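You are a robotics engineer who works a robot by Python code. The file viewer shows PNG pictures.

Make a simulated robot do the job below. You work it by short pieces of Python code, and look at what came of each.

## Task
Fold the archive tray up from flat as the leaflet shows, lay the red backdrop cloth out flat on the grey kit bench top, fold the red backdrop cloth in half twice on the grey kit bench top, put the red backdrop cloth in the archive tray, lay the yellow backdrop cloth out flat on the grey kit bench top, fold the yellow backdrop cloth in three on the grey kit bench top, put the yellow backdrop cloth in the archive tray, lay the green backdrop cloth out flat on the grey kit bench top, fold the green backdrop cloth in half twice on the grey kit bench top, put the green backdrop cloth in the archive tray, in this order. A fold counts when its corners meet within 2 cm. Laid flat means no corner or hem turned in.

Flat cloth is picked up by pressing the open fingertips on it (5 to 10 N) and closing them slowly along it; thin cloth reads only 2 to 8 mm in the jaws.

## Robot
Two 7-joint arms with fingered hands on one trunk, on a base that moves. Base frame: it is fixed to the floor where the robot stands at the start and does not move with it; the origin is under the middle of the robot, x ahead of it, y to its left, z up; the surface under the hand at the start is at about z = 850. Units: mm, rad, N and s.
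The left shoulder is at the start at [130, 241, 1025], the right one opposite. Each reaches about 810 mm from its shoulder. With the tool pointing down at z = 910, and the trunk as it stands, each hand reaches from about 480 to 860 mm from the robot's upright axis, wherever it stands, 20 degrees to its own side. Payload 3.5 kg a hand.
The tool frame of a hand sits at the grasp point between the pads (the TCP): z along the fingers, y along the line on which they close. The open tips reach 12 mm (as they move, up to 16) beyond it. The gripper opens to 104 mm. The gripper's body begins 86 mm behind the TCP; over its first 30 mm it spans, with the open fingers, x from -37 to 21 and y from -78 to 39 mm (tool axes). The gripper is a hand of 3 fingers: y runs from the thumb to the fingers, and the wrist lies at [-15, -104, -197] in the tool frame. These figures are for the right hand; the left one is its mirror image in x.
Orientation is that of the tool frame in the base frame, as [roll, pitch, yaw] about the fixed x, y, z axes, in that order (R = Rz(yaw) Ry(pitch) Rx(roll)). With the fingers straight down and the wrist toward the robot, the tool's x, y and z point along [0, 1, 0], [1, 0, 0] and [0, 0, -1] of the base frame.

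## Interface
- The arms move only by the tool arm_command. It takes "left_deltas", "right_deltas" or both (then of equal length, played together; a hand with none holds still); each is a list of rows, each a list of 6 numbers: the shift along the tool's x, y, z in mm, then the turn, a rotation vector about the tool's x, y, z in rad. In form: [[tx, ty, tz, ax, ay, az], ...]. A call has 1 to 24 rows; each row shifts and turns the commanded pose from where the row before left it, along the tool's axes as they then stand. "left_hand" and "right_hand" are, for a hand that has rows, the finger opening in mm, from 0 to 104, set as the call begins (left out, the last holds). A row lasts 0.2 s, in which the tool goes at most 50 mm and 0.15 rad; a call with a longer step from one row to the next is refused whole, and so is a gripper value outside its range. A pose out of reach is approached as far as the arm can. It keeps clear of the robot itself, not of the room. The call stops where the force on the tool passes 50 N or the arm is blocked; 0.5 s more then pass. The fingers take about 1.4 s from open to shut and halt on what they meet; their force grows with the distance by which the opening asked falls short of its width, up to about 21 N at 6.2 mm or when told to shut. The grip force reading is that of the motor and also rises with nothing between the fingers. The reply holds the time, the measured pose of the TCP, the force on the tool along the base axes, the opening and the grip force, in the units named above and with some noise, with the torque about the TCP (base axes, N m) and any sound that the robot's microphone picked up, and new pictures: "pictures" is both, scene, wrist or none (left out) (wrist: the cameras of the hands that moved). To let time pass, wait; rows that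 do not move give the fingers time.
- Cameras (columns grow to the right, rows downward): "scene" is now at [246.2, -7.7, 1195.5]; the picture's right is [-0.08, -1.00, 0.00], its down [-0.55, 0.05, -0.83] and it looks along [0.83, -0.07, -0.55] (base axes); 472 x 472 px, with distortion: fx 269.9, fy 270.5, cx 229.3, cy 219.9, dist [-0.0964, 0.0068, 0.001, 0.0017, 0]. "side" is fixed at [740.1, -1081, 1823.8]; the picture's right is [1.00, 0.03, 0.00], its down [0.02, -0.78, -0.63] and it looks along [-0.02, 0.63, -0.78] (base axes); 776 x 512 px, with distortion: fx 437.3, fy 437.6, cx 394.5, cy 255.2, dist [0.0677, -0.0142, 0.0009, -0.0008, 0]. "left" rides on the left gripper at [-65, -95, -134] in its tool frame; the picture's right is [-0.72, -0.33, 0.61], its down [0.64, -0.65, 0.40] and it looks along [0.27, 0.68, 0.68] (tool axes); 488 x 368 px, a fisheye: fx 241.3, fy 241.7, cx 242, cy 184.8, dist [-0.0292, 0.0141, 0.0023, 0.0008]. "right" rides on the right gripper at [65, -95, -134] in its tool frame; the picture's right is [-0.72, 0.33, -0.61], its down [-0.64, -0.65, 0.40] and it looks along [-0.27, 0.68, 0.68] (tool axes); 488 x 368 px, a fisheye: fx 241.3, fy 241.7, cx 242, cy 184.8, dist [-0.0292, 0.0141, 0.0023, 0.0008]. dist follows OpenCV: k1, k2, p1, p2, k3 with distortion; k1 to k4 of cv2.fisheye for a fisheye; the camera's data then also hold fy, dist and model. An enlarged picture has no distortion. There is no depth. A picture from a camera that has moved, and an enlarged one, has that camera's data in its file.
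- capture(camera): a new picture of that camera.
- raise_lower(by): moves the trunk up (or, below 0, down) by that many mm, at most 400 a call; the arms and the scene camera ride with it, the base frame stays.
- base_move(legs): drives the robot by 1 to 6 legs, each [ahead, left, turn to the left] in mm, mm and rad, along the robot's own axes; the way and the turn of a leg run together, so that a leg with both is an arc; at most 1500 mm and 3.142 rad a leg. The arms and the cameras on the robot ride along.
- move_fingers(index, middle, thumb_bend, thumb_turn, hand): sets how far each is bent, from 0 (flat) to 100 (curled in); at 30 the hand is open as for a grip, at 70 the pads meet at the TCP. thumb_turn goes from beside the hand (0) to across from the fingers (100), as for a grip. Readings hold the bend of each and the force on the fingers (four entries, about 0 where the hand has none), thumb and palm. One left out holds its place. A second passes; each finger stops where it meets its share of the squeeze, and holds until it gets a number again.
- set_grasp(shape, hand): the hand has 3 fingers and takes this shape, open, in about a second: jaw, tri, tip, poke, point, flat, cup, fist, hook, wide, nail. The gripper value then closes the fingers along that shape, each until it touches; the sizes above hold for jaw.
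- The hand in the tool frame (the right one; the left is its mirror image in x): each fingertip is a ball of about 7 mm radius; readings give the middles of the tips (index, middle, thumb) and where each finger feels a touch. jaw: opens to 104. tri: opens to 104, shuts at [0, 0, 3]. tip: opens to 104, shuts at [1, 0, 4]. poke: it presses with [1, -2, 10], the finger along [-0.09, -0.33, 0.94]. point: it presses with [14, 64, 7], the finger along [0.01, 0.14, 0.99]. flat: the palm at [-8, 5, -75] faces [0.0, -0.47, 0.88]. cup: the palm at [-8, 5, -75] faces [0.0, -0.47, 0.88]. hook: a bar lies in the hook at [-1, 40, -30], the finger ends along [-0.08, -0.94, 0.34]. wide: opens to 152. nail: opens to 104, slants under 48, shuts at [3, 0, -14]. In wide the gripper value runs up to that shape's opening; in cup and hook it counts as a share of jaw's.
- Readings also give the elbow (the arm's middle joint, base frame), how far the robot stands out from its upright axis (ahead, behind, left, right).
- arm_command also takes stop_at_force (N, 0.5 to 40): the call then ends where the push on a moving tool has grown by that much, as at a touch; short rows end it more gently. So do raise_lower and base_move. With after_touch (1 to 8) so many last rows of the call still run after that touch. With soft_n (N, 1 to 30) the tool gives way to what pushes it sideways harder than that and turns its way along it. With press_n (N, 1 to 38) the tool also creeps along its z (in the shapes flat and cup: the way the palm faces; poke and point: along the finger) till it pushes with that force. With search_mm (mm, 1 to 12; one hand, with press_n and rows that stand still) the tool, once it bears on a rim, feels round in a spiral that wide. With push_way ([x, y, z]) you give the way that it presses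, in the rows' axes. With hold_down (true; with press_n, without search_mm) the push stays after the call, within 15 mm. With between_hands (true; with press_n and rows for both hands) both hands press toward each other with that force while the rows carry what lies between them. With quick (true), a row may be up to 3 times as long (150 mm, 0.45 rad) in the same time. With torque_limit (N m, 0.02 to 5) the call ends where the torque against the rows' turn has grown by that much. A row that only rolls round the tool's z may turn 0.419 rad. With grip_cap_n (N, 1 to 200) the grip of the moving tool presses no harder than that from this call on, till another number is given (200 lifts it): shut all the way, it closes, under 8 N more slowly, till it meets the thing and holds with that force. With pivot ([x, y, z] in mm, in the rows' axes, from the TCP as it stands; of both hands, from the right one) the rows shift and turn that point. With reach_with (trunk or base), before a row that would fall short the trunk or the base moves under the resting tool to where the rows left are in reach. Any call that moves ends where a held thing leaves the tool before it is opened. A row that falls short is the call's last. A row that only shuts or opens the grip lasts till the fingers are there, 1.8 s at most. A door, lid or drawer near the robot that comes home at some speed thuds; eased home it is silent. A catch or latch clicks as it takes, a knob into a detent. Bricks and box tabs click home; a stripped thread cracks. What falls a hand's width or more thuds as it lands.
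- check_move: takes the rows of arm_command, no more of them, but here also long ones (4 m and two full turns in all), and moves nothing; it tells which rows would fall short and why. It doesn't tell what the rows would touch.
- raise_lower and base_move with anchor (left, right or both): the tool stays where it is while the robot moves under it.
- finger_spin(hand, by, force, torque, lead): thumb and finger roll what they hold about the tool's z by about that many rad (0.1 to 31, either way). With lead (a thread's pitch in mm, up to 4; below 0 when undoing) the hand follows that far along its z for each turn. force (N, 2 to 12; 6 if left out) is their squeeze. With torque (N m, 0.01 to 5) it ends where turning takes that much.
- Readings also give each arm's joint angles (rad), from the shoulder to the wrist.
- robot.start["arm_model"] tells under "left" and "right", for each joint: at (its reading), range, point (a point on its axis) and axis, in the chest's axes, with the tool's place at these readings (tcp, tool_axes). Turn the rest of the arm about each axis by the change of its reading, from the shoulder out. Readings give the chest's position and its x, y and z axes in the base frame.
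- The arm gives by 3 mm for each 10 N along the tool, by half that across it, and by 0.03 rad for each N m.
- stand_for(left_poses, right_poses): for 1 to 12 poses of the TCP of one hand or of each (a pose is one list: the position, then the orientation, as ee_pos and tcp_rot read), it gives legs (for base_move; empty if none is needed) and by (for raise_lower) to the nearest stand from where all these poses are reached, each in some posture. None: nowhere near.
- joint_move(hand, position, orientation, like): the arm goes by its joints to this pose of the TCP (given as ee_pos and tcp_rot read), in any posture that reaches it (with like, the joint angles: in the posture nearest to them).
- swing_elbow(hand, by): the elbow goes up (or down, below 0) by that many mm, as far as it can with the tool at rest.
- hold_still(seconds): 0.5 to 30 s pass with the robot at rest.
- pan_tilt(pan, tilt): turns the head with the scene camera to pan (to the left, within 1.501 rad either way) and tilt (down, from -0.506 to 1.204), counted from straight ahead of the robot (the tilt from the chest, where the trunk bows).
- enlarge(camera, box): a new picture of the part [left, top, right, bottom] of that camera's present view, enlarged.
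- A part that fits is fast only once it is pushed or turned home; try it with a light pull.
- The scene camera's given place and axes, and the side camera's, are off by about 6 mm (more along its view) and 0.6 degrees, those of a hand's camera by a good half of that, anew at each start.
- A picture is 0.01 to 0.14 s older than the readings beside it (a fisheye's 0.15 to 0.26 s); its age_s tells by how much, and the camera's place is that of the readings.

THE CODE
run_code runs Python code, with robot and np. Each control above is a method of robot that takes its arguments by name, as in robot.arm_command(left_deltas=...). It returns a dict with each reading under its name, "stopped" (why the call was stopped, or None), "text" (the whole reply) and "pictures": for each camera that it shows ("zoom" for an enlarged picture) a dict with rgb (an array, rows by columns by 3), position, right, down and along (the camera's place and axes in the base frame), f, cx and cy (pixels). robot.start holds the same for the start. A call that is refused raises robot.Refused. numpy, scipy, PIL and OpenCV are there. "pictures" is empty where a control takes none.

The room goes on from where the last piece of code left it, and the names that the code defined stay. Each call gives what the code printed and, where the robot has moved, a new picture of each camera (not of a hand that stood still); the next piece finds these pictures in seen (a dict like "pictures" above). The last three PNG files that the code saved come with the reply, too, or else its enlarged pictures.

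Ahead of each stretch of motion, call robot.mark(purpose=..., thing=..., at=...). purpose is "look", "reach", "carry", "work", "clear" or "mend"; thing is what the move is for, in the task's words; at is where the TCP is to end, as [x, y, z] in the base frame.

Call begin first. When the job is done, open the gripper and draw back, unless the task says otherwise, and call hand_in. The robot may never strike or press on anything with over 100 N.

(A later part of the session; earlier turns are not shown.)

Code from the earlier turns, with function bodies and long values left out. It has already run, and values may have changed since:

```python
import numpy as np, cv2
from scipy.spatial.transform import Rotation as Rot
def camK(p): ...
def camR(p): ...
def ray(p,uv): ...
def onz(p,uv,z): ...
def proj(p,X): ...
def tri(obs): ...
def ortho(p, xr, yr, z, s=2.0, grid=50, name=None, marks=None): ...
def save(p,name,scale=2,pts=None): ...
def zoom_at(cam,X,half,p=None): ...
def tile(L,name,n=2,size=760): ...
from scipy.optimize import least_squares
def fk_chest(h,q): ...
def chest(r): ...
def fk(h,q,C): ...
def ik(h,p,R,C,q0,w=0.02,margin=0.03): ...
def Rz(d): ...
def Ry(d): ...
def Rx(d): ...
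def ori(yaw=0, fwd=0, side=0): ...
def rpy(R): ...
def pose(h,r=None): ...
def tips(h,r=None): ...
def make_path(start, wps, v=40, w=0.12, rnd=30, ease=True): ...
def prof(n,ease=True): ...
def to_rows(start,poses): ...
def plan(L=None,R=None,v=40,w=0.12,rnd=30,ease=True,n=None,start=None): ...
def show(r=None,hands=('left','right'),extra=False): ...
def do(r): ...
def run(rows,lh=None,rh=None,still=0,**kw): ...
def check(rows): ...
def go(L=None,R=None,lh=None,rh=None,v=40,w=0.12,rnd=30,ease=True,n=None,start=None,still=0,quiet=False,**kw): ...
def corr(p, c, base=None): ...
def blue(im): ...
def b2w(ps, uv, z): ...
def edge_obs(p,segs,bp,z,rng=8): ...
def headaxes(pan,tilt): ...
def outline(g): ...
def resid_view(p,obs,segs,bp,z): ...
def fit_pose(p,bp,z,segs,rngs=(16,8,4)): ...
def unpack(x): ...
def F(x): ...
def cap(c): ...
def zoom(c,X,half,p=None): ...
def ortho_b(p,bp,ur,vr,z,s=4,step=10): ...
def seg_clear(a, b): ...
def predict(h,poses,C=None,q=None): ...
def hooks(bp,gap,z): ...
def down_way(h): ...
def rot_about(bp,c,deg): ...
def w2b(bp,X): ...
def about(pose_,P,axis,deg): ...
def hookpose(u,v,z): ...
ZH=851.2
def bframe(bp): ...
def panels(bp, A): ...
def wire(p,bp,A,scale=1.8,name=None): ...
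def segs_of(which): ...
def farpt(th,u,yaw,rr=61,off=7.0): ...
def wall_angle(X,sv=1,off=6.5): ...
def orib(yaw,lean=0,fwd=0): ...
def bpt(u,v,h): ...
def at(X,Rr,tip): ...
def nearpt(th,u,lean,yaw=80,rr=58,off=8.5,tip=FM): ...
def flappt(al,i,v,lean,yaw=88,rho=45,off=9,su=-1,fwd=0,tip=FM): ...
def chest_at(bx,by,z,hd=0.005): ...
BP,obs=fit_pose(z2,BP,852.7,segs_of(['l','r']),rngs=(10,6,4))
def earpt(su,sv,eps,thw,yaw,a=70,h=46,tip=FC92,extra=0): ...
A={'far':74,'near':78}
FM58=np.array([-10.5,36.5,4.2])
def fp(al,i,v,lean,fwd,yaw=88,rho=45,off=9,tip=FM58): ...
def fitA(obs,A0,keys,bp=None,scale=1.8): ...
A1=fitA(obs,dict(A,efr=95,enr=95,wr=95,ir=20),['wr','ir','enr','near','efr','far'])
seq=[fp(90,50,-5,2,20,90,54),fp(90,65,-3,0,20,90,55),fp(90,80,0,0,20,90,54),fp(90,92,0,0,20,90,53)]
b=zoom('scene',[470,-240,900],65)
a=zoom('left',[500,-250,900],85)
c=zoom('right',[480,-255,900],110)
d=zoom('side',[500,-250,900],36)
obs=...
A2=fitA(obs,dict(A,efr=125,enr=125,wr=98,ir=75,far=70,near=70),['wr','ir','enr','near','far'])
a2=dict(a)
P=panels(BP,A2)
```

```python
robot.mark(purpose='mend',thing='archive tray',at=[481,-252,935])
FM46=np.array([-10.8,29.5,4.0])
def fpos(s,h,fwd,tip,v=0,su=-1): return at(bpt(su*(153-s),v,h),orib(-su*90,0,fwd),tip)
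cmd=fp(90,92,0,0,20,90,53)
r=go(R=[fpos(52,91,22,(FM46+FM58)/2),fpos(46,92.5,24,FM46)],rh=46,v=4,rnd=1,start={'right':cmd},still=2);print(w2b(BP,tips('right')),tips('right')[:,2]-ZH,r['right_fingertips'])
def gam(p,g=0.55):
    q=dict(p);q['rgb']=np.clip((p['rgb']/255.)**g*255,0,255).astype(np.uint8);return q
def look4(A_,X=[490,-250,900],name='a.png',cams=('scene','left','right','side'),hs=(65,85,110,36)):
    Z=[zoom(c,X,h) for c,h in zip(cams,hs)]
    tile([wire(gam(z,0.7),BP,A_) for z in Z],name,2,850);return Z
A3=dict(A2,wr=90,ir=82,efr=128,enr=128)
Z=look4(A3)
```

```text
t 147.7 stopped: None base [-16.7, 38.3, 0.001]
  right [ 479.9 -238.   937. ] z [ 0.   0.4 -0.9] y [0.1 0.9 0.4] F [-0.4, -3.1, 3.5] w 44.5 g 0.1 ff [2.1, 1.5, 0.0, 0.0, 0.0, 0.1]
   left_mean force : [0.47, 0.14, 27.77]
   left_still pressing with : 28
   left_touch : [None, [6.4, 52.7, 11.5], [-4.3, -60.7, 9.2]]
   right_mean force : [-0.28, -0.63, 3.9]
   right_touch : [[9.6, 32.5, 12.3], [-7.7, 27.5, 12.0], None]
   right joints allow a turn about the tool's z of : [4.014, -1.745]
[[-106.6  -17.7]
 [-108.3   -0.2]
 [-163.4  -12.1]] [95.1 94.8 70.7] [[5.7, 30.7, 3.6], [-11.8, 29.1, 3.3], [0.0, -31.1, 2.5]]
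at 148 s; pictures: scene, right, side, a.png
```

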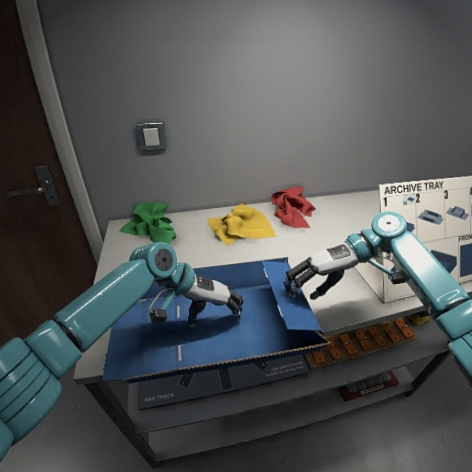

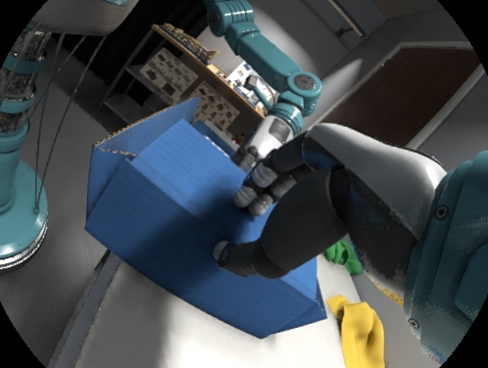

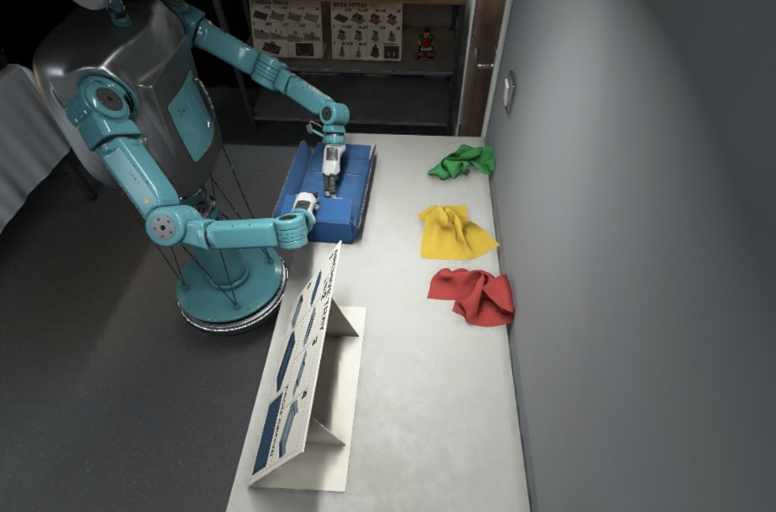

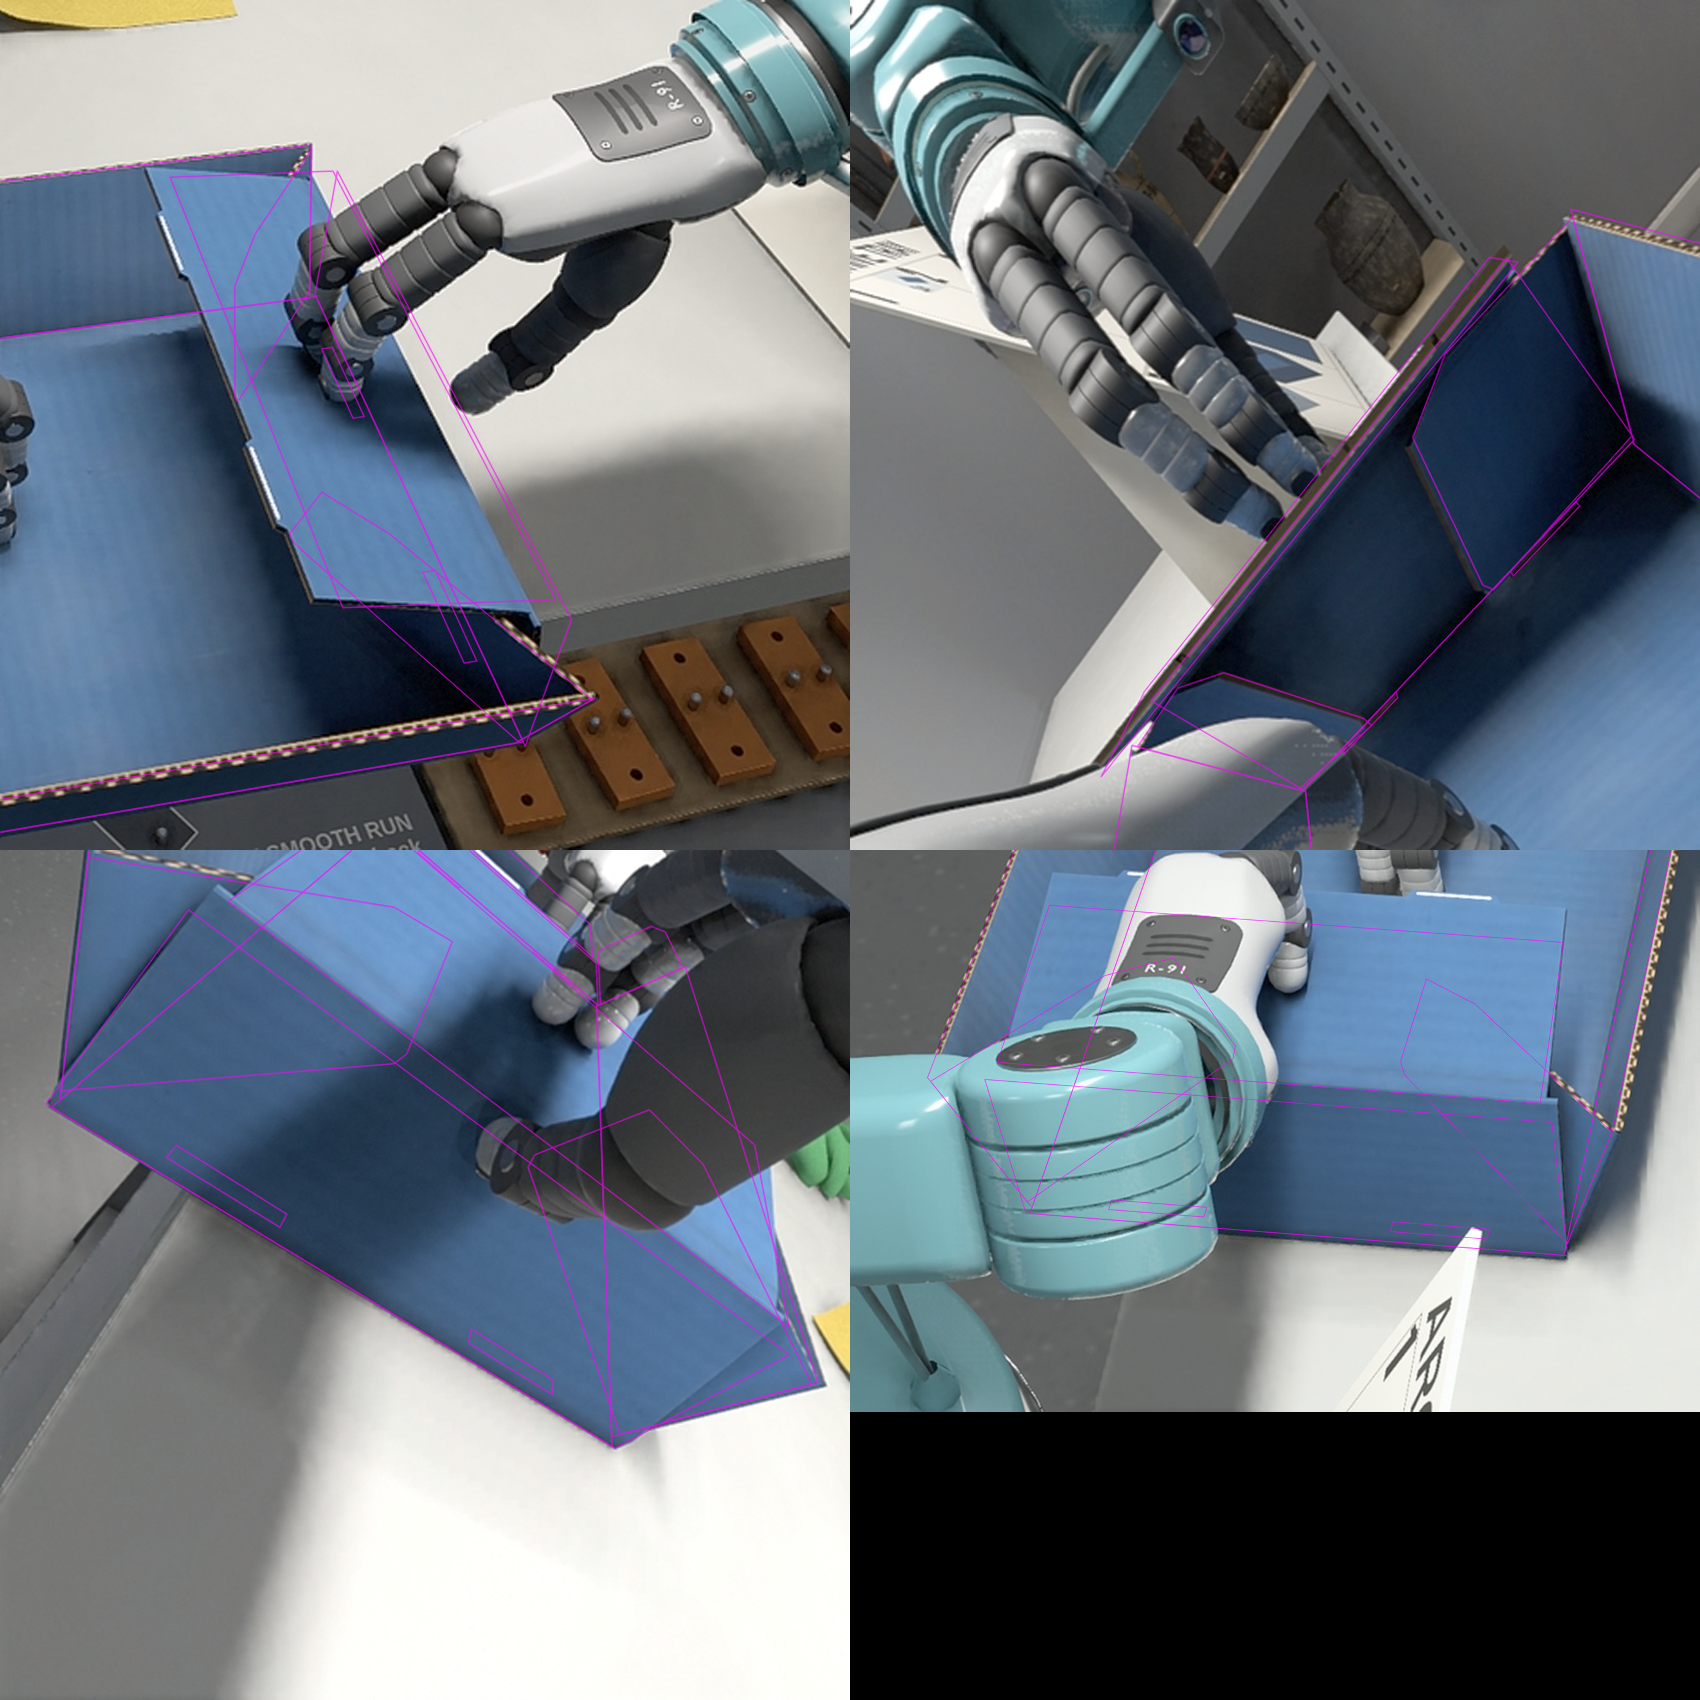

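```python
def tipL(w): return np.array([0.5,-(w/2+7.3),2.6]),np.array([2.7,w/2+7.3,3.7])   # thumb, finger pair (left hand)
def straddle(w,fwd,hT=9.0,u=50,vT=44,yaw=-6): return at(bpt(u,vT,hT),orib(yaw,0,fwd),tipL(w)[0])
s0=straddle(92,25.5,13)
robot.mark(purpose='mend',thing='archive tray',at=s0[0].tolist())
p,R=pose('left')
seq=[(p+[0,3,45],R),(bpt(62,40,88),orib(-45,0,10)),(s0[0]+[0,0,42],s0[1]),s0]
rows=plan(L=seq,v=30,rnd=10,start={'left':(p-[0,0,7],R)});print(check(rows));predict('left',seq[-2:]+[straddle(75,31)])
print(w2b(BP,s0[0]+s0[1]@tipL(92)[1]),(s0[0]+s0[1]@tipL(92)[1])[2]-ZH)
r=run(rows,lh=92);show();print(w2b(BP,tips('left')),tips('left')[:,2]-ZH)
r=run({'left':[[0]*6]*5},press_n=12,push_way=down_way('left'),hold_down=True);show(hands=['left']);print(w2b(BP,tips('left')),tips('left')[:,2]-ZH)
A3.update(wr=99,ir=68);Z=look4(A3,[540,-170,900],hs=(90,130,110,50))
```

```text
every row is in reach
left fingertips at the last pose, as now bent (base frame): [[641.0, -76.0, 898.0], [644.0, -59.0, 898.0], [547.0, -53.0, 855.0]]
left [595.9 -65.5 931.5] err 0.0 0.001 q [0.81, -0.22, -0.85, 1.19, -0.37, -1.0, 0.86] elbow [ 241.7  191.2 1024.5] wrist [ 422.4  -18.5 1064.6] leaflet 418
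left [595.9 -65.5 889.5] err 0.0 0.0 q [0.78, -0.23, -0.87, 1.07, -0.44, -0.89, 0.95] elbow [ 234.5  188.8 1018.8] wrist [ 422.3  -18.5 1022.5] leaflet 422
left [586.2 -63.7 885.5] err 0.0 0.0 q [0.71, -0.19, -0.91, 1.14, -0.59, -0.85, 1.07] elbow [ 219.4  198.3 1002.4] wrist [ 400.8  -14.6 1000.8] leaflet 422
[[ 42.1 140.4]] 57.89963910697941
t 151.7 stopped: None base [-16.7, 38.4, 0.001]
  left [593.5 -62.4 887.3] z [ 0.4 -0.1 -0.9] y [ 0.9 -0.2  0.4] F [3.6, 0.0, 11.7] w 93.7 g 0.0 ff [5.9, 0.0, 0.0, 0.0, 5.6, 0.0]
  right [ 482.4 -238.   935.9] z [ 0.   0.4 -0.9] y [0.1 0.9 0.4] F [-0.2, -1.4, 5.5] w 45.4 g 0.0 ff [2.9, 2.2, 0.0, 0.0, 0.0, 0.1]
   left_touch : [[-7.3, 48.3, -13.2], None, [-4.0, -62.6, 9.2]]
   right_touch : [[9.1, 32.1, 11.8], [-8.2, 28.7, 12.2], None]
   left joints allow a turn about the tool's z of : [0.873, -0.698]
[[ 35.5 140.7]
 [ 53.7 138.4]
 [ 53.6  40.3]] [57.2 54.4 11.4]
t 153.2 stopped: None base [-16.7, 38.4, 0.001]
  left [595.5 -63.7 885.6] z [ 0.4 -0.1 -0.9] y [ 0.9 -0.2  0.4] F [6.6, -0.5, 12.6] w 90.6 g 0.1 ff [4.7, 0.0, 0.0, 0.0, 8.7, 0.1]
   left_mean force : [4.78, -0.2, 11.41]
   left_still pressing with : 12
   left_touch : [[-7.8, 46.9, -14.5], None, [-3.7, -55.9, 11.1]]
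   right_mean force : [-0.08, -0.86, 4.77]
   right_touch : [None, [-8.6, 29.7, 12.0], None]
   left joints allow a turn about the tool's z of : [0.873, -0.698]
[[ 35.3 139.3]
 [ 52.8 140.5]
 [ 51.   47.7]] [55.2 52.8 10.5]
at 153 s; pictures: scene, left, side, a.png
```

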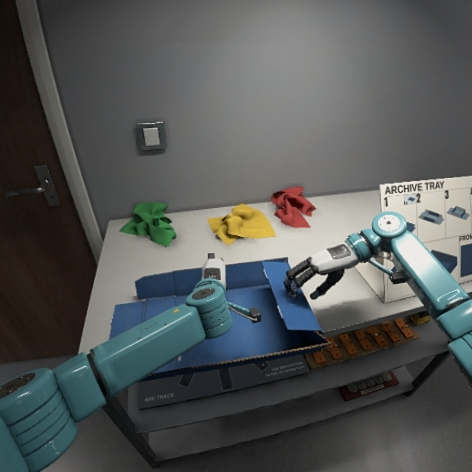

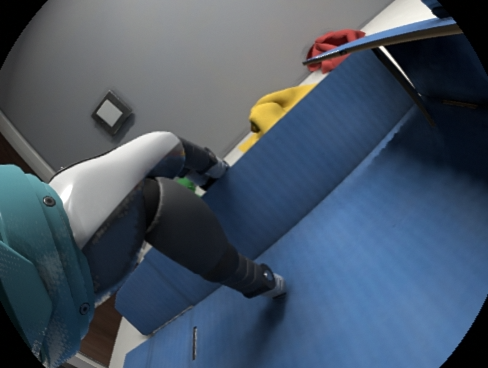

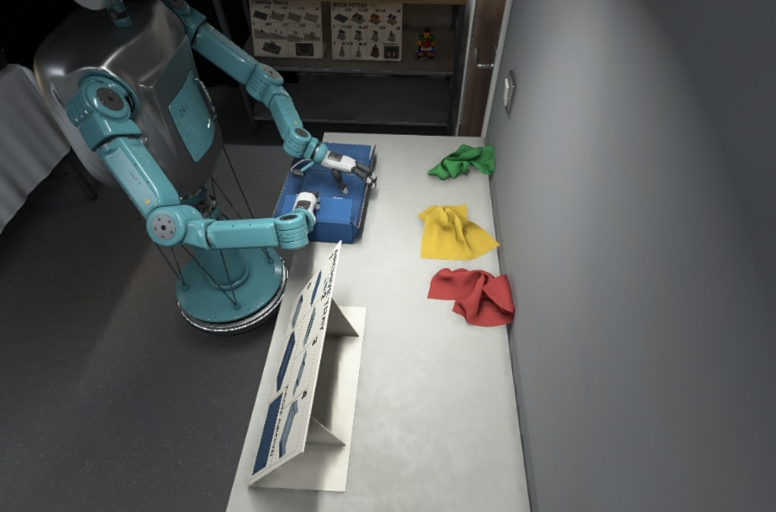

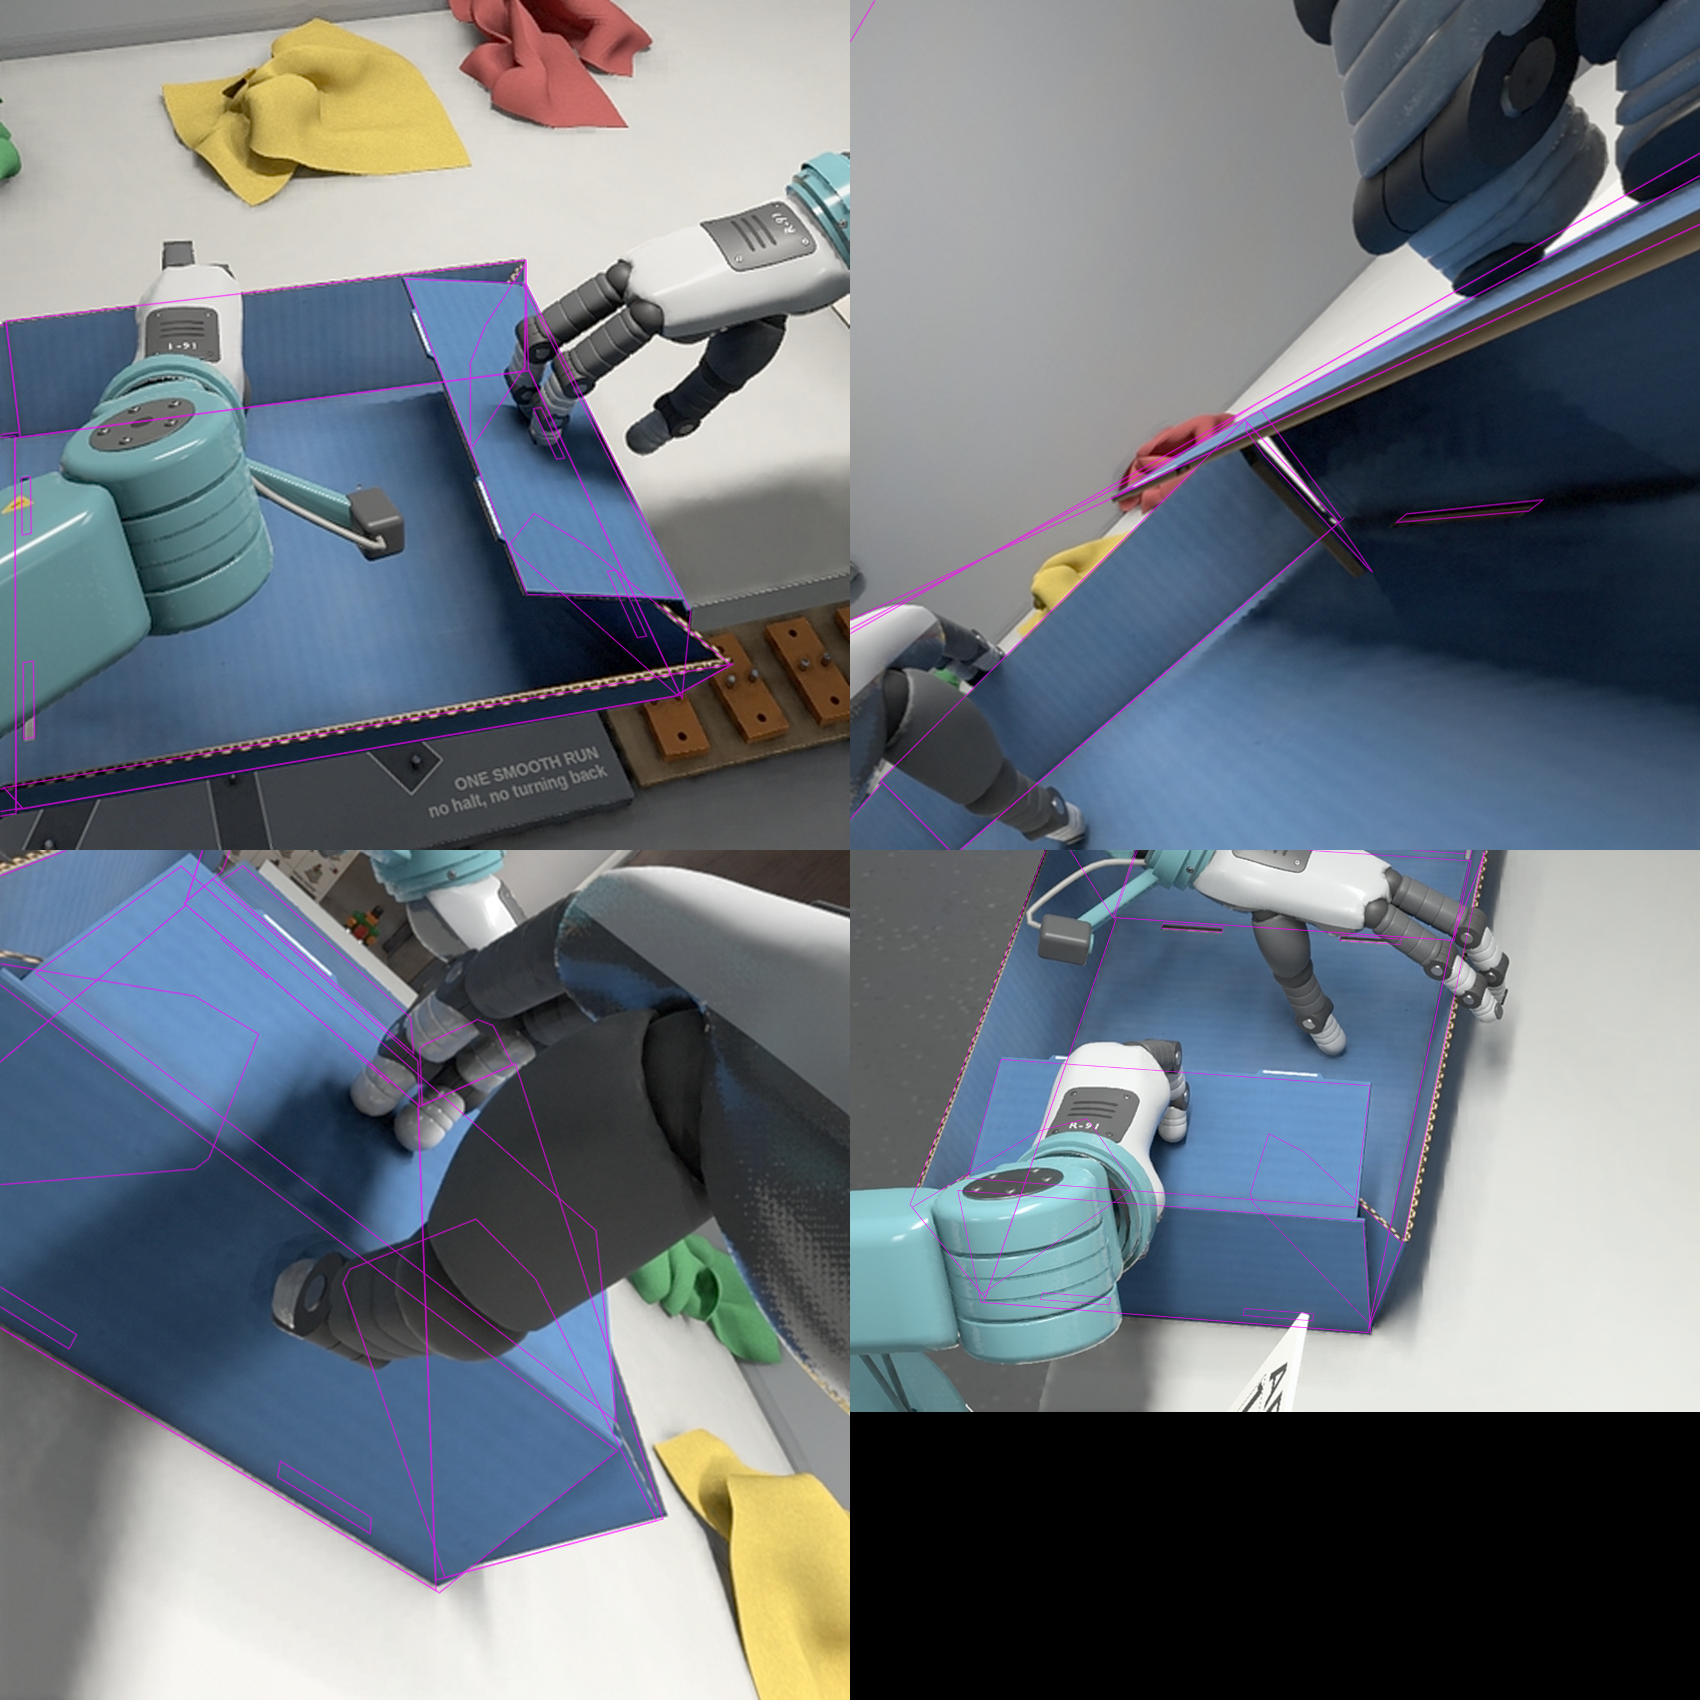

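```python
p,R=pose('left');th=p+R@tipL(91)[0]
R2=Rot.from_rotvec(R[:,0]*np.radians(-4)).as_matrix()@R;print(R[:,1],R2[:,1])
l1=(th-R2@tipL(68)[0],R2)
pr_,Rr=pose('right');O,eu,ev,ez=bframe(BP)
r=go(L=[l1],R=[(pr_-7*eu+[0,0,3],Rr)],lh=68,n=3,ease=False,still=2);print(w2b(BP,tips('left')),tips('left')[:,2]-ZH);print(w2b(BP,tips('right')),tips('right')[:,2]-ZH)
A3.update(wr=92,ir=72,far=85,efr=100);Z=look4(A3,[540,-200,900],hs=(90,130,140,45))
```

```text
[ 0.9 -0.2  0.4] [ 0.9 -0.2  0.5]
t 154.8 stopped: stopped in row 5 (left hand): the held thing left the tool; the commanded pose is now the measured one base [-16.7, 38.4, 0.001]
  left [583.1 -61.6 882. ] z [ 0.5 -0.1 -0.9] y [ 0.9 -0.1  0.5] F [3.3, -0.6, 5.6] w 60.9 g 0.0 ff [0.0, 0.1, 0.0, 0.0, 5.8, 0.1]
  right [ 481.4 -245.   937.9] z [ 0.   0.4 -0.9] y [0.1 0.9 0.4] F [-0.1, -1.6, 3.0] w 46.2 g 0.0 ff [1.9, 1.3, 0.0, 0.0, 0.1, 0.0]
   left_mean force : [2.38, 0.23, 3.44]
   left_touch : [None, None, [-3.6, -38.3, 12.0]]
   right_mean force : [-1.67, -0.93, 3.76]
   right_touch : [[10.0, 30.7, 11.3], [-7.0, 29.0, 11.6], None]
   left joints allow a turn about the tool's z of : [1.396, -0.698]
   right joints allow a turn about the tool's z of : [4.014, -1.571]
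   stopped in row 5 (left hand) : the held thing left the tool; the commanded pose is now the measured one
[[ 37.4 116.9]
 [ 54.6 116.4]
 [ 50.5  49.7]] [48.1 47.2 12.2]
[[-115.5  -16.5]
 [-113.7    0.9]
 [-170.3  -10. ]] [96.1 95.8 71.5]
at 155 s; pictures: scene, right, left, side, a.png
```

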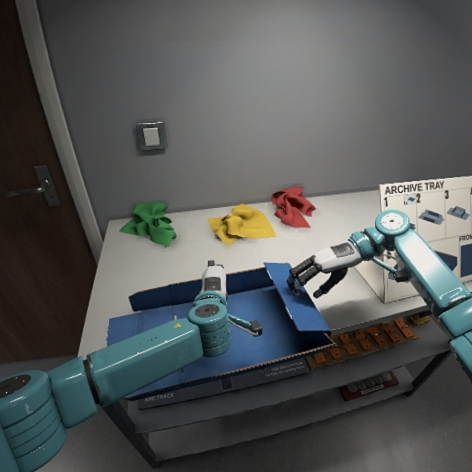

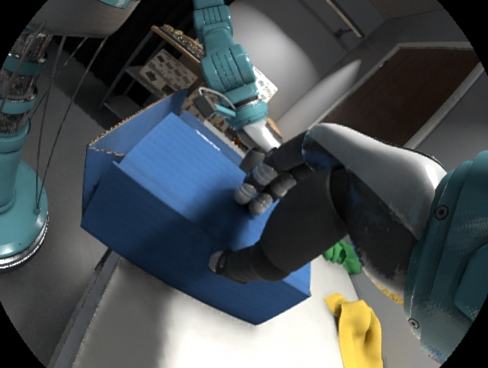

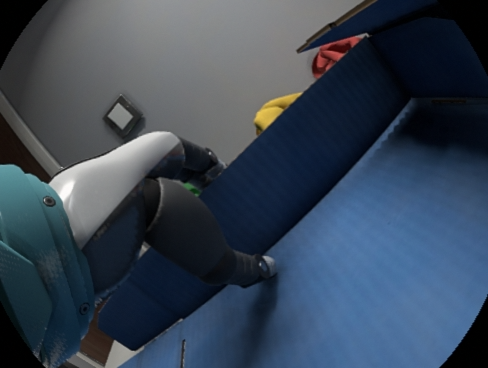

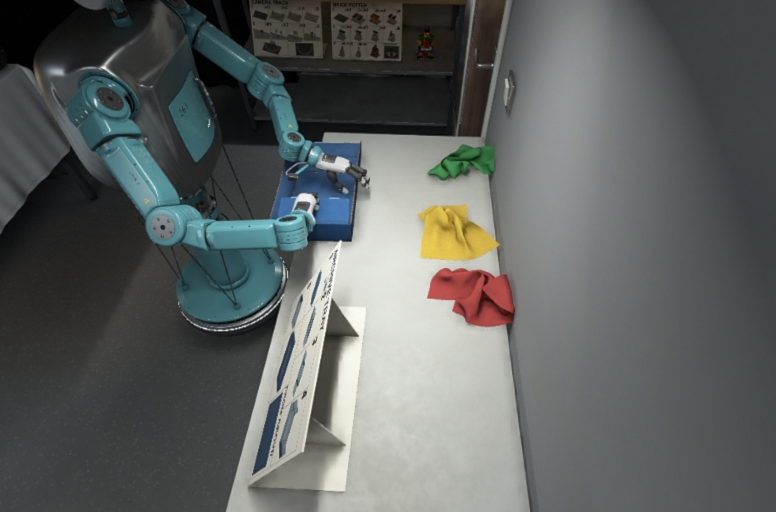

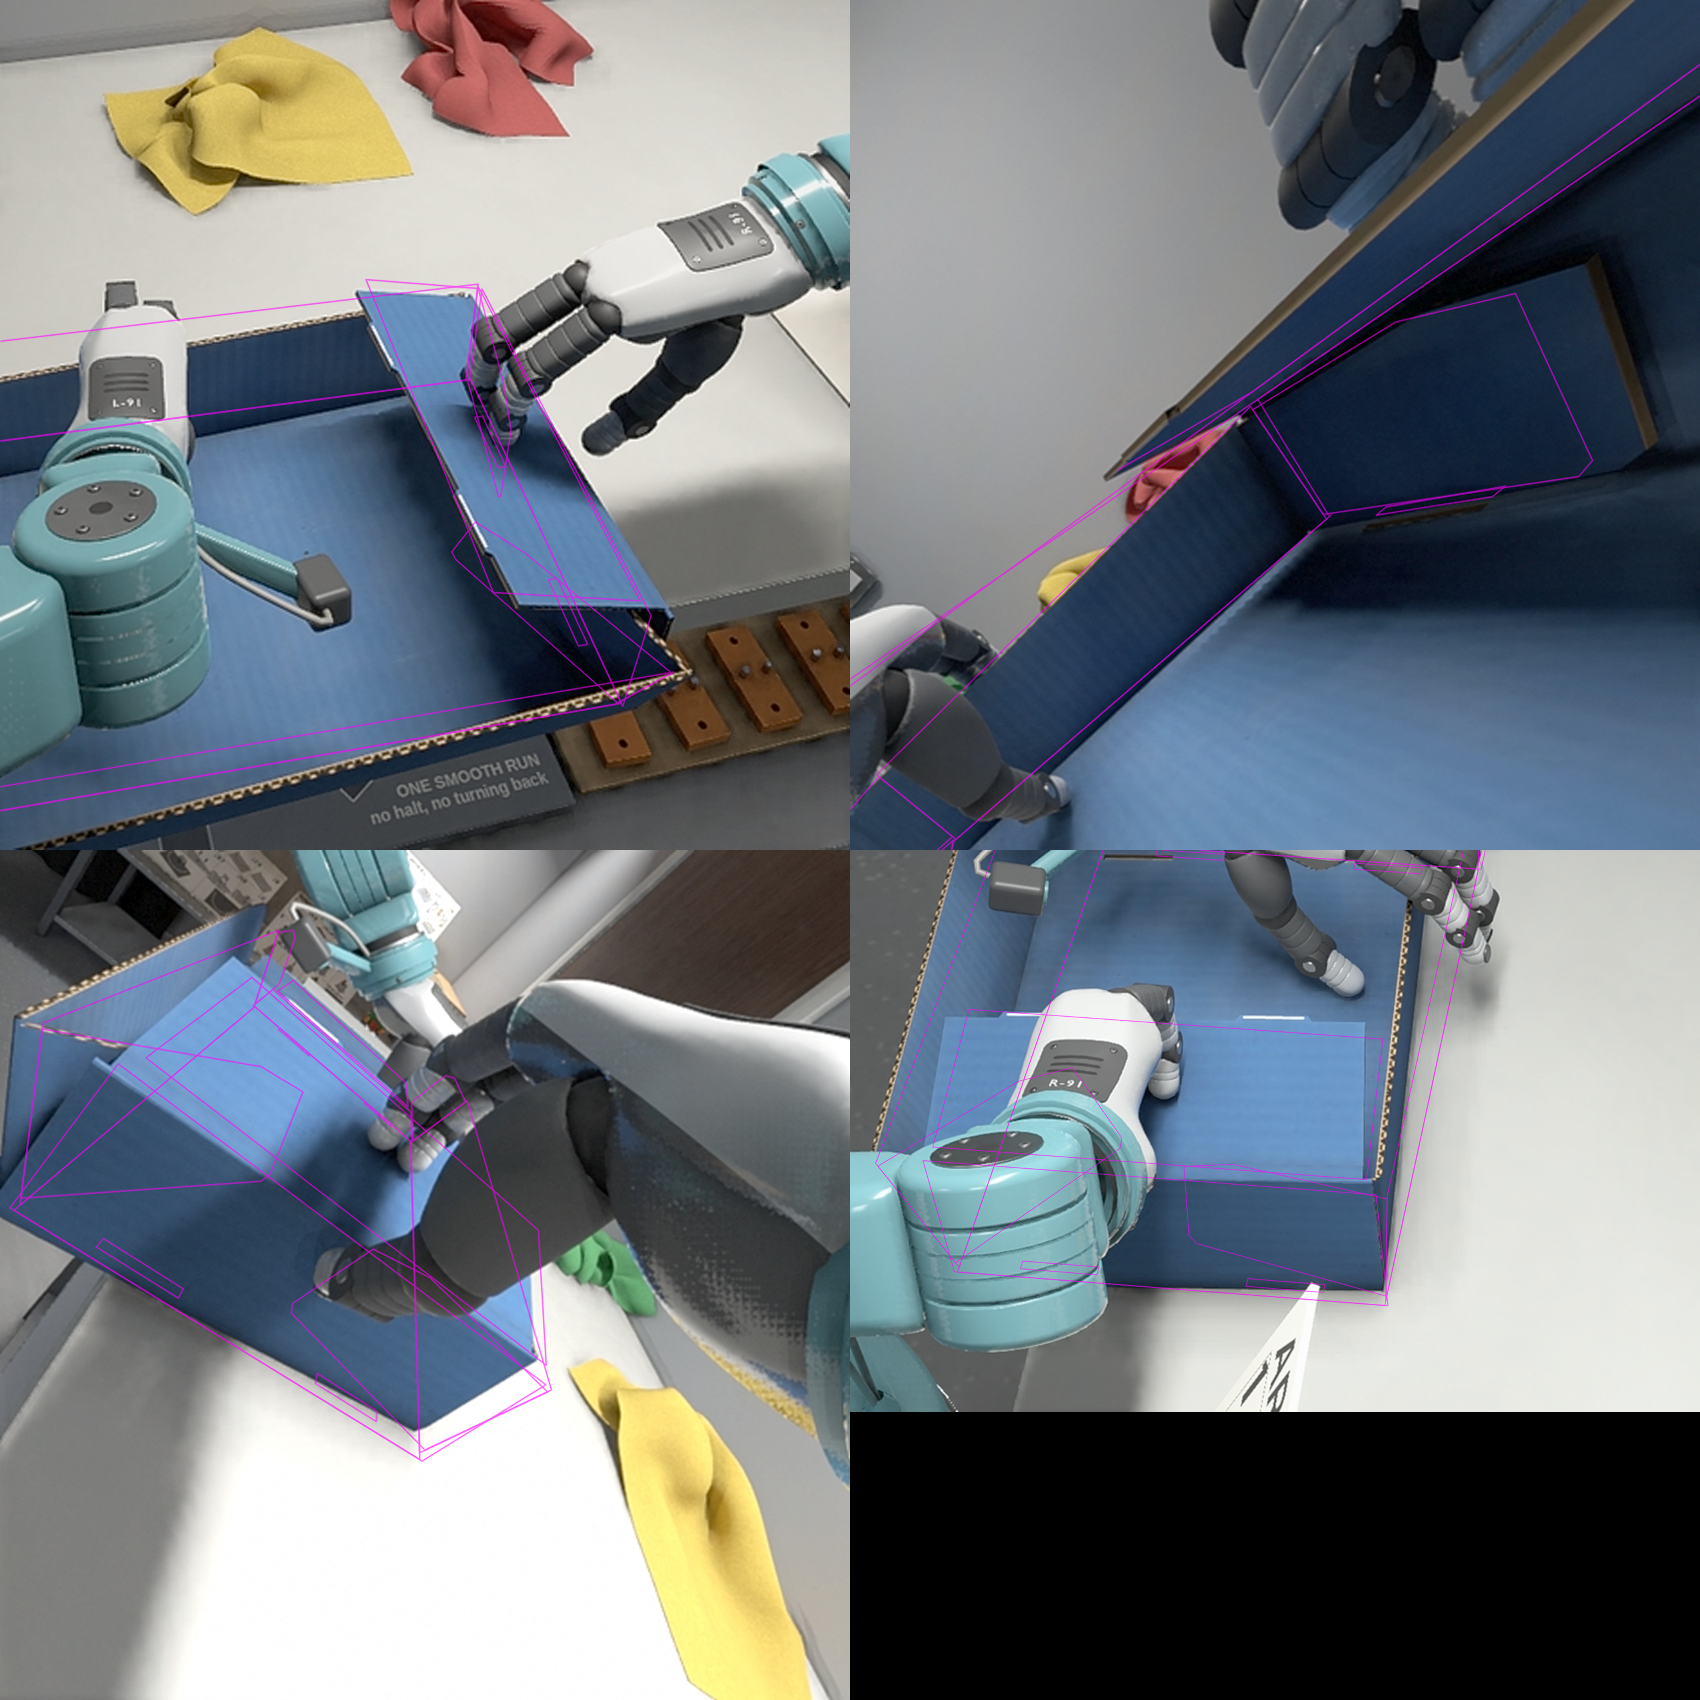

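```python
def t2p(Z,xy,size=850,n=2):
    i=int(xy[0]//size)+n*int(xy[1]//size);z=Z[i];s=z['rgb'].shape[1]/size
    return z,(np.array([xy[0]%size,xy[1]%size])+.5)*s-.5
def fitT(Z,clicks,A0,keys,fitbp=True):
    obs=[t2p(Z,xy)+(k,j) for xy,k,j in clicks];n=3 if fitbp else 0
    def f(x):
        P=panels(x[:3] if fitbp else BP,dict(A0,**dict(zip(keys,x[n:]))))
        return np.concatenate([proj(p,P[k][j])[0]-uv for p,uv,k,j in obs])
    s=least_squares(f,list(BP[:n])+[A0.get(k,0) for k in keys],loss='soft_l1');print(s.x[:n],dict(zip(keys,np.round(s.x[n:],1).tolist())),np.round(s.fun,1))
    return (s.x[:3] if fitbp else BP),dict(A0,**dict(zip(keys,s.x[n:])))
cl=[((358,293),'ir',1),((519,606),'ir',2),((688,676),'near',2),((1383,1288),'floor',1),((1365,1022),'ir',1),((945,1018),'ir',2),((1376,1180),'wr',1),((415,1429),'floor',1),((97,1063),'wr',2),((20,1018),'near',2),((1596,258),'efr',3),((1240,418),'far',2),((1384,1177),'far',2),((1106,478),'ir',1)]
BP,A3=fitT(Z,cl,A3,['wr','ir','far','near','efr'])
z2=zoom('scene',[480,-60,870],140);print(fit_pose(z2,BP,852.7,segs_of(['l']),rngs=(10,6,4))[0])
tile([wire(gam(z,0.7),BP,A3) for z in [z2]+Z[1:]],'a.png',2,850)
```

```text
[487.6 -99.1   0.2] {'wr': 90.0, 'ir': 73.2, 'far': 87.1, 'near': 70.6, 'efr': 94.5} [-0.9 -1.3 -1.  -0.   1.4 -0.5 -1.3 -1.8  0.9  1.6  1.3 -1.  -3.8 -0.8 -0.7  1.1 -0.   1.6 -0.4  2.4 -0.2 -0.3 -0.6  0.4 -6.  -1.6  2.1 -1.8]
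[ 489.  -100.7    0.8]
at 155 s; pictures: a.png
```

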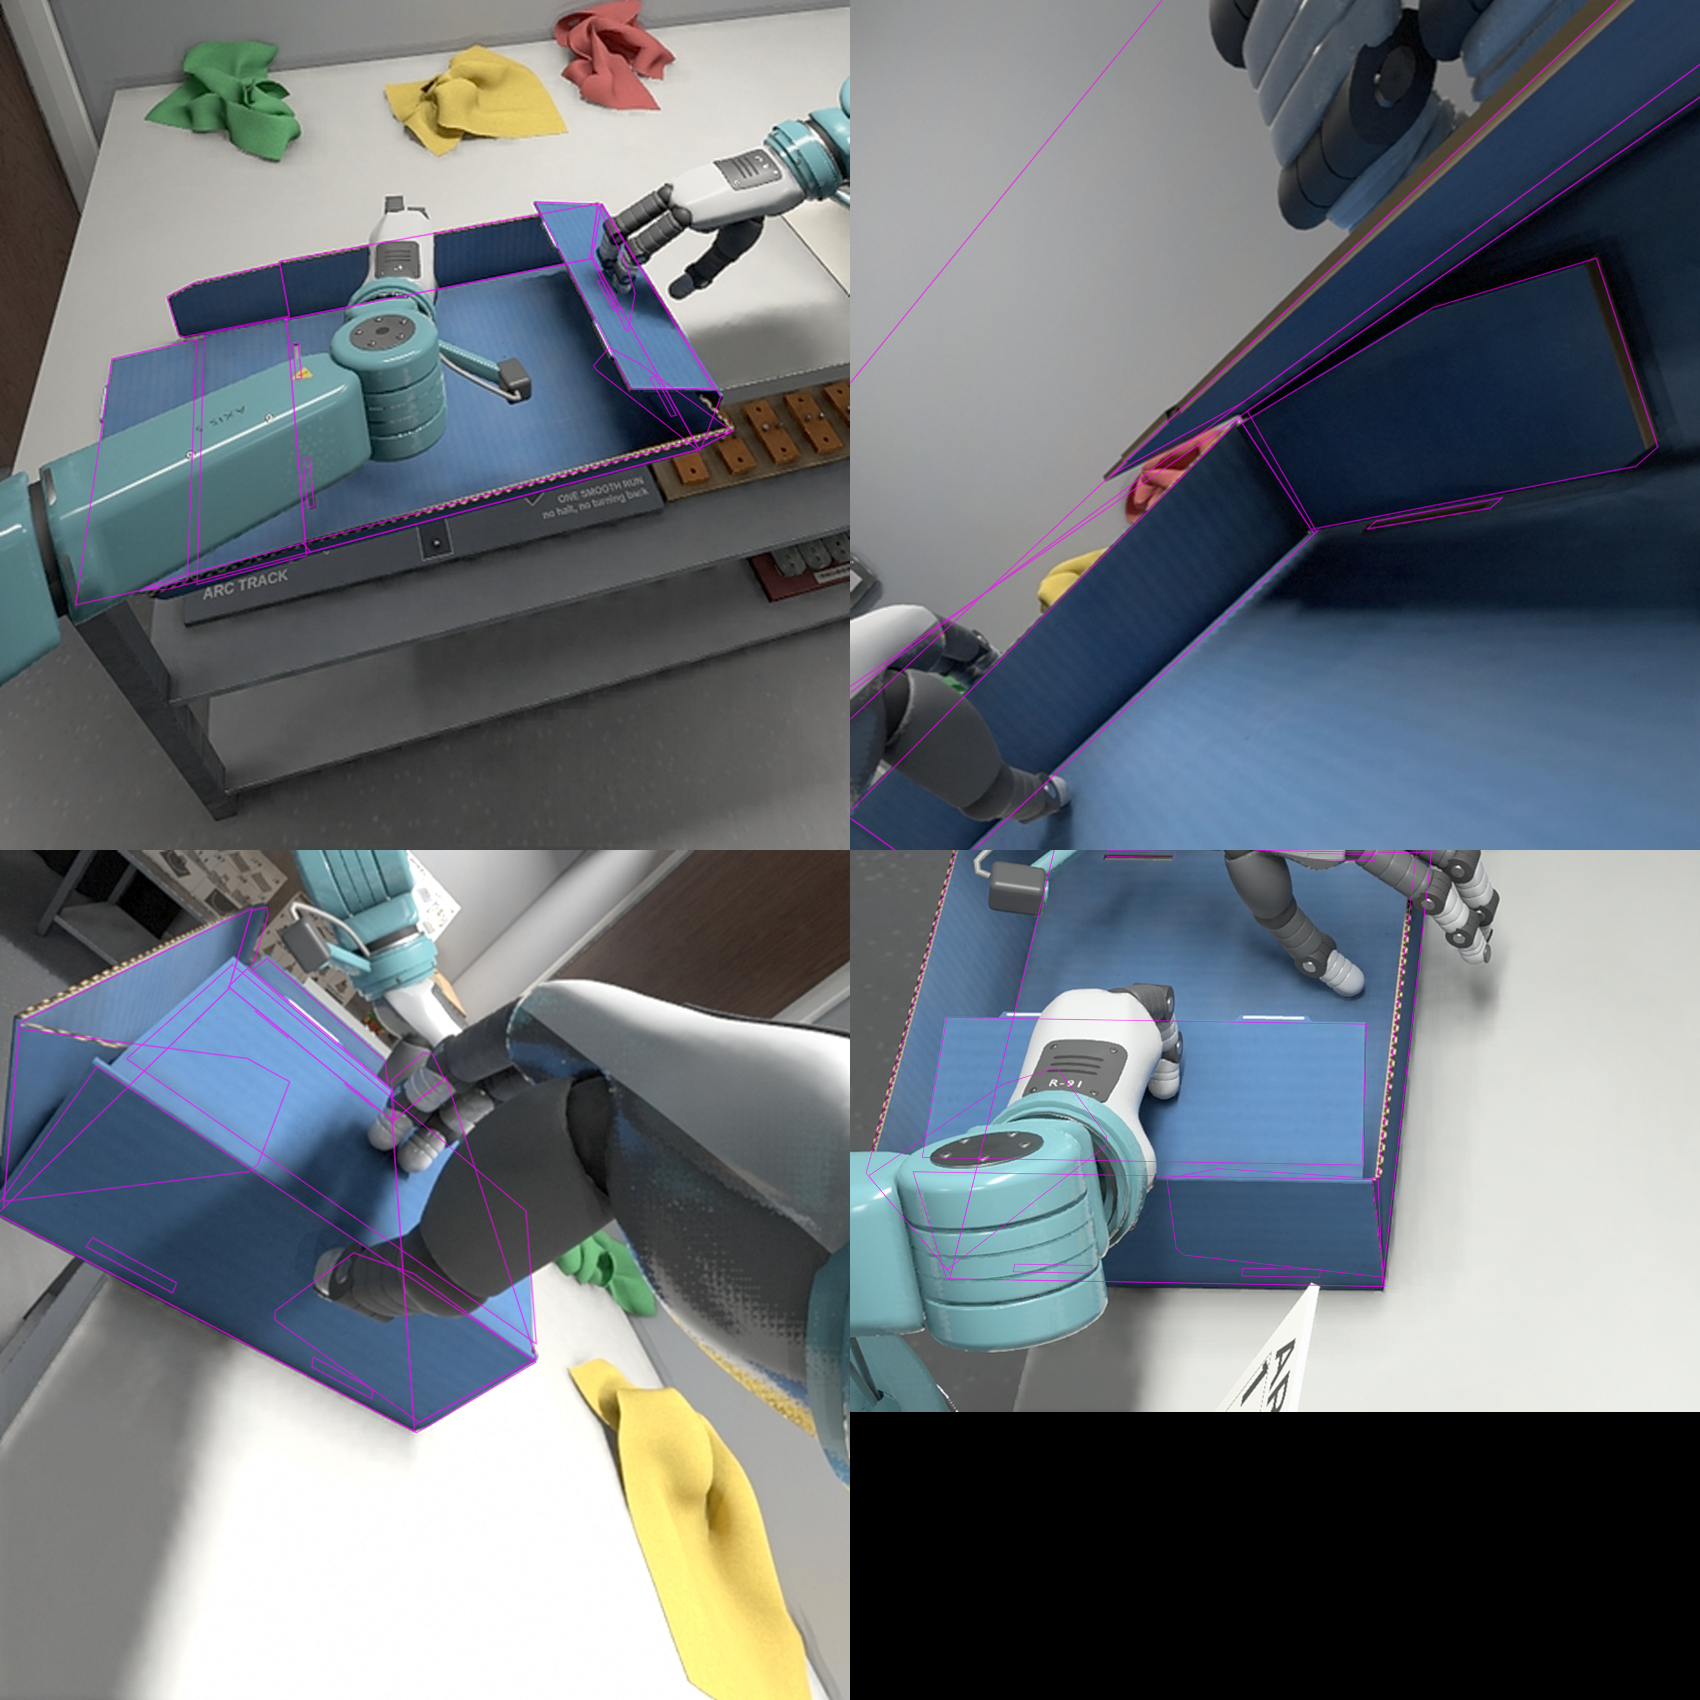

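```python
BP=np.array([488.,-99.6,0.4])
FML=np.array([11,59.2,3.5])
def strad2(yaw,hF=9.5): return at(bpt(15,-36,hF),orib(yaw,0,-23),FML)
s0=strad2(-8,15)
print(w2b(BP,s0[0]+s0[1]@tipL(104)[0]),(s0[0]+s0[1]@tipL(104)[0])[2]-ZH)
robot.mark(purpose='mend',thing='archive tray',at=s0[0].tolist())
p,R=pose('left')
seq=[(p+[2,0,45],R),(bpt(42,45,105),orib(-10,0,12)),(bpt(25,-80,98),orib(-8,0,-18)),(s0[0]+[-3,0,35],s0[1]),s0]
rows=plan(L=seq,v=32,rnd=10);print(check(rows));predict('left',seq[-3:]+[strad2(-38)])
r=run(rows,lh=104);show();print(w2b(BP,tips('left')),tips('left')[:,2]-ZH)
r=run({'left':[[0]*6]*5},press_n=12,push_way=down_way('left'),hold_down=True);show(hands=['left']);print(w2b(BP,tips('left')),tips('left')[:,2]-ZH)
Z=look4(A3,[450,-170,900],hs=(100,130,140,50))
```

```text
[[  19.7 -145.1]] 62.13009309408608
every row is in reach
left fingertips at the last pose, as now bent (base frame): [[434.0, -99.0, 869.0], [434.0, -82.0, 870.0], [364.0, -84.0, 901.0]]
left [407.8 -75.2 949.2] err 0.0 0.0 q [1.11, -0.17, -1.15, 1.45, 0.58, -1.82, 1.14] elbow [ 295.9  200.7 1084.8] wrist [ 371.7  -55.1 1169. ] leaflet 410
left [394.8 -88.7 927.6] err 0.0 0.0 q [1.08, -0.23, -1.15, 1.34, 0.61, -1.79, 1.12] elbow [ 288.1  184.7 1081. ] wrist [ 377.8  -71.2 1149.9] leaflet 397
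left [397.8 -88.7 892.6] err 0.0 0.0 q [1.04, -0.22, -1.19, 1.28, 0.58, -1.7, 1.1] elbow [ 281.1  186.2 1069.3] wrist [ 380.9  -71.2 1114.9] leaflet 392
left [403.1 -61.2 887.1] err 0.0 0.0 q [1.07, -0.11, -1.22, 1.34, 0.74, -1.57, 0.59] elbow [ 292.8  219.3 1071.5] wrist [ 397.2  -37.5 1109.4] leaflet 418
t 157.8 stopped: None base [-16.7, 38.4, 0.001]
  left [396.4 -89.3 889.4] z [-0.4  0.1 -0.9] y [ 0.9 -0.1 -0.4] F [0.3, -0.1, 0.5] w 103.0 g 0.0 ff [0.0, 0.0, 0.1, 0.1, 0.5, 0.0]
  right [ 481.4 -244.9  937.6] z [ 0.   0.4 -0.9] y [0.1 0.9 0.4] F [0.1, -1.4, 3.6] w 46.2 g 0.1 ff [3.7, 0.0, 0.1, 0.0, 0.0, 0.0]
   left_touch : [None, None, [-0.8, -44.9, -14.5]]
   right_touch : [[10.2, 31.6, 11.6], None, None]
   left joints allow a turn about the tool's z of : [1.745, -0.524]
[[  -2.9  -40.5]
 [  15.1  -37.6]
 [  18.8 -146.9]] [12.9 11.9 61.5]
t 159.5 stopped: None base [-16.7, 38.4, 0.001]
  left [397.2 -89.  885.8] z [-0.4  0.1 -0.9] y [ 0.9 -0.1 -0.4] F [-2.8, 0.0, 9.5] w 96.1 g 0.0 ff [0.0, 6.9, 0.1, 0.0, 2.9, 0.1]
   left_mean force : [-1.06, 0.17, 8.31]
   left_still pressing with : 12
   left_touch : [None, [8.1, 60.4, 10.2], [-0.2, -47.0, -18.0]]
   right_mean force : [0.37, -0.34, 2.97]
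   right_touch : [[9.6, 31.2, 12.0], None, None]
   left joints allow a turn about the tool's z of : [1.745, -0.524]
[[  -2.5  -39.4]
 [  14.6  -37.7]
 [  19.  -145.5]] [ 9.8  9.6 54.9]
at 160 s; pictures: scene, left, side, a.png
```

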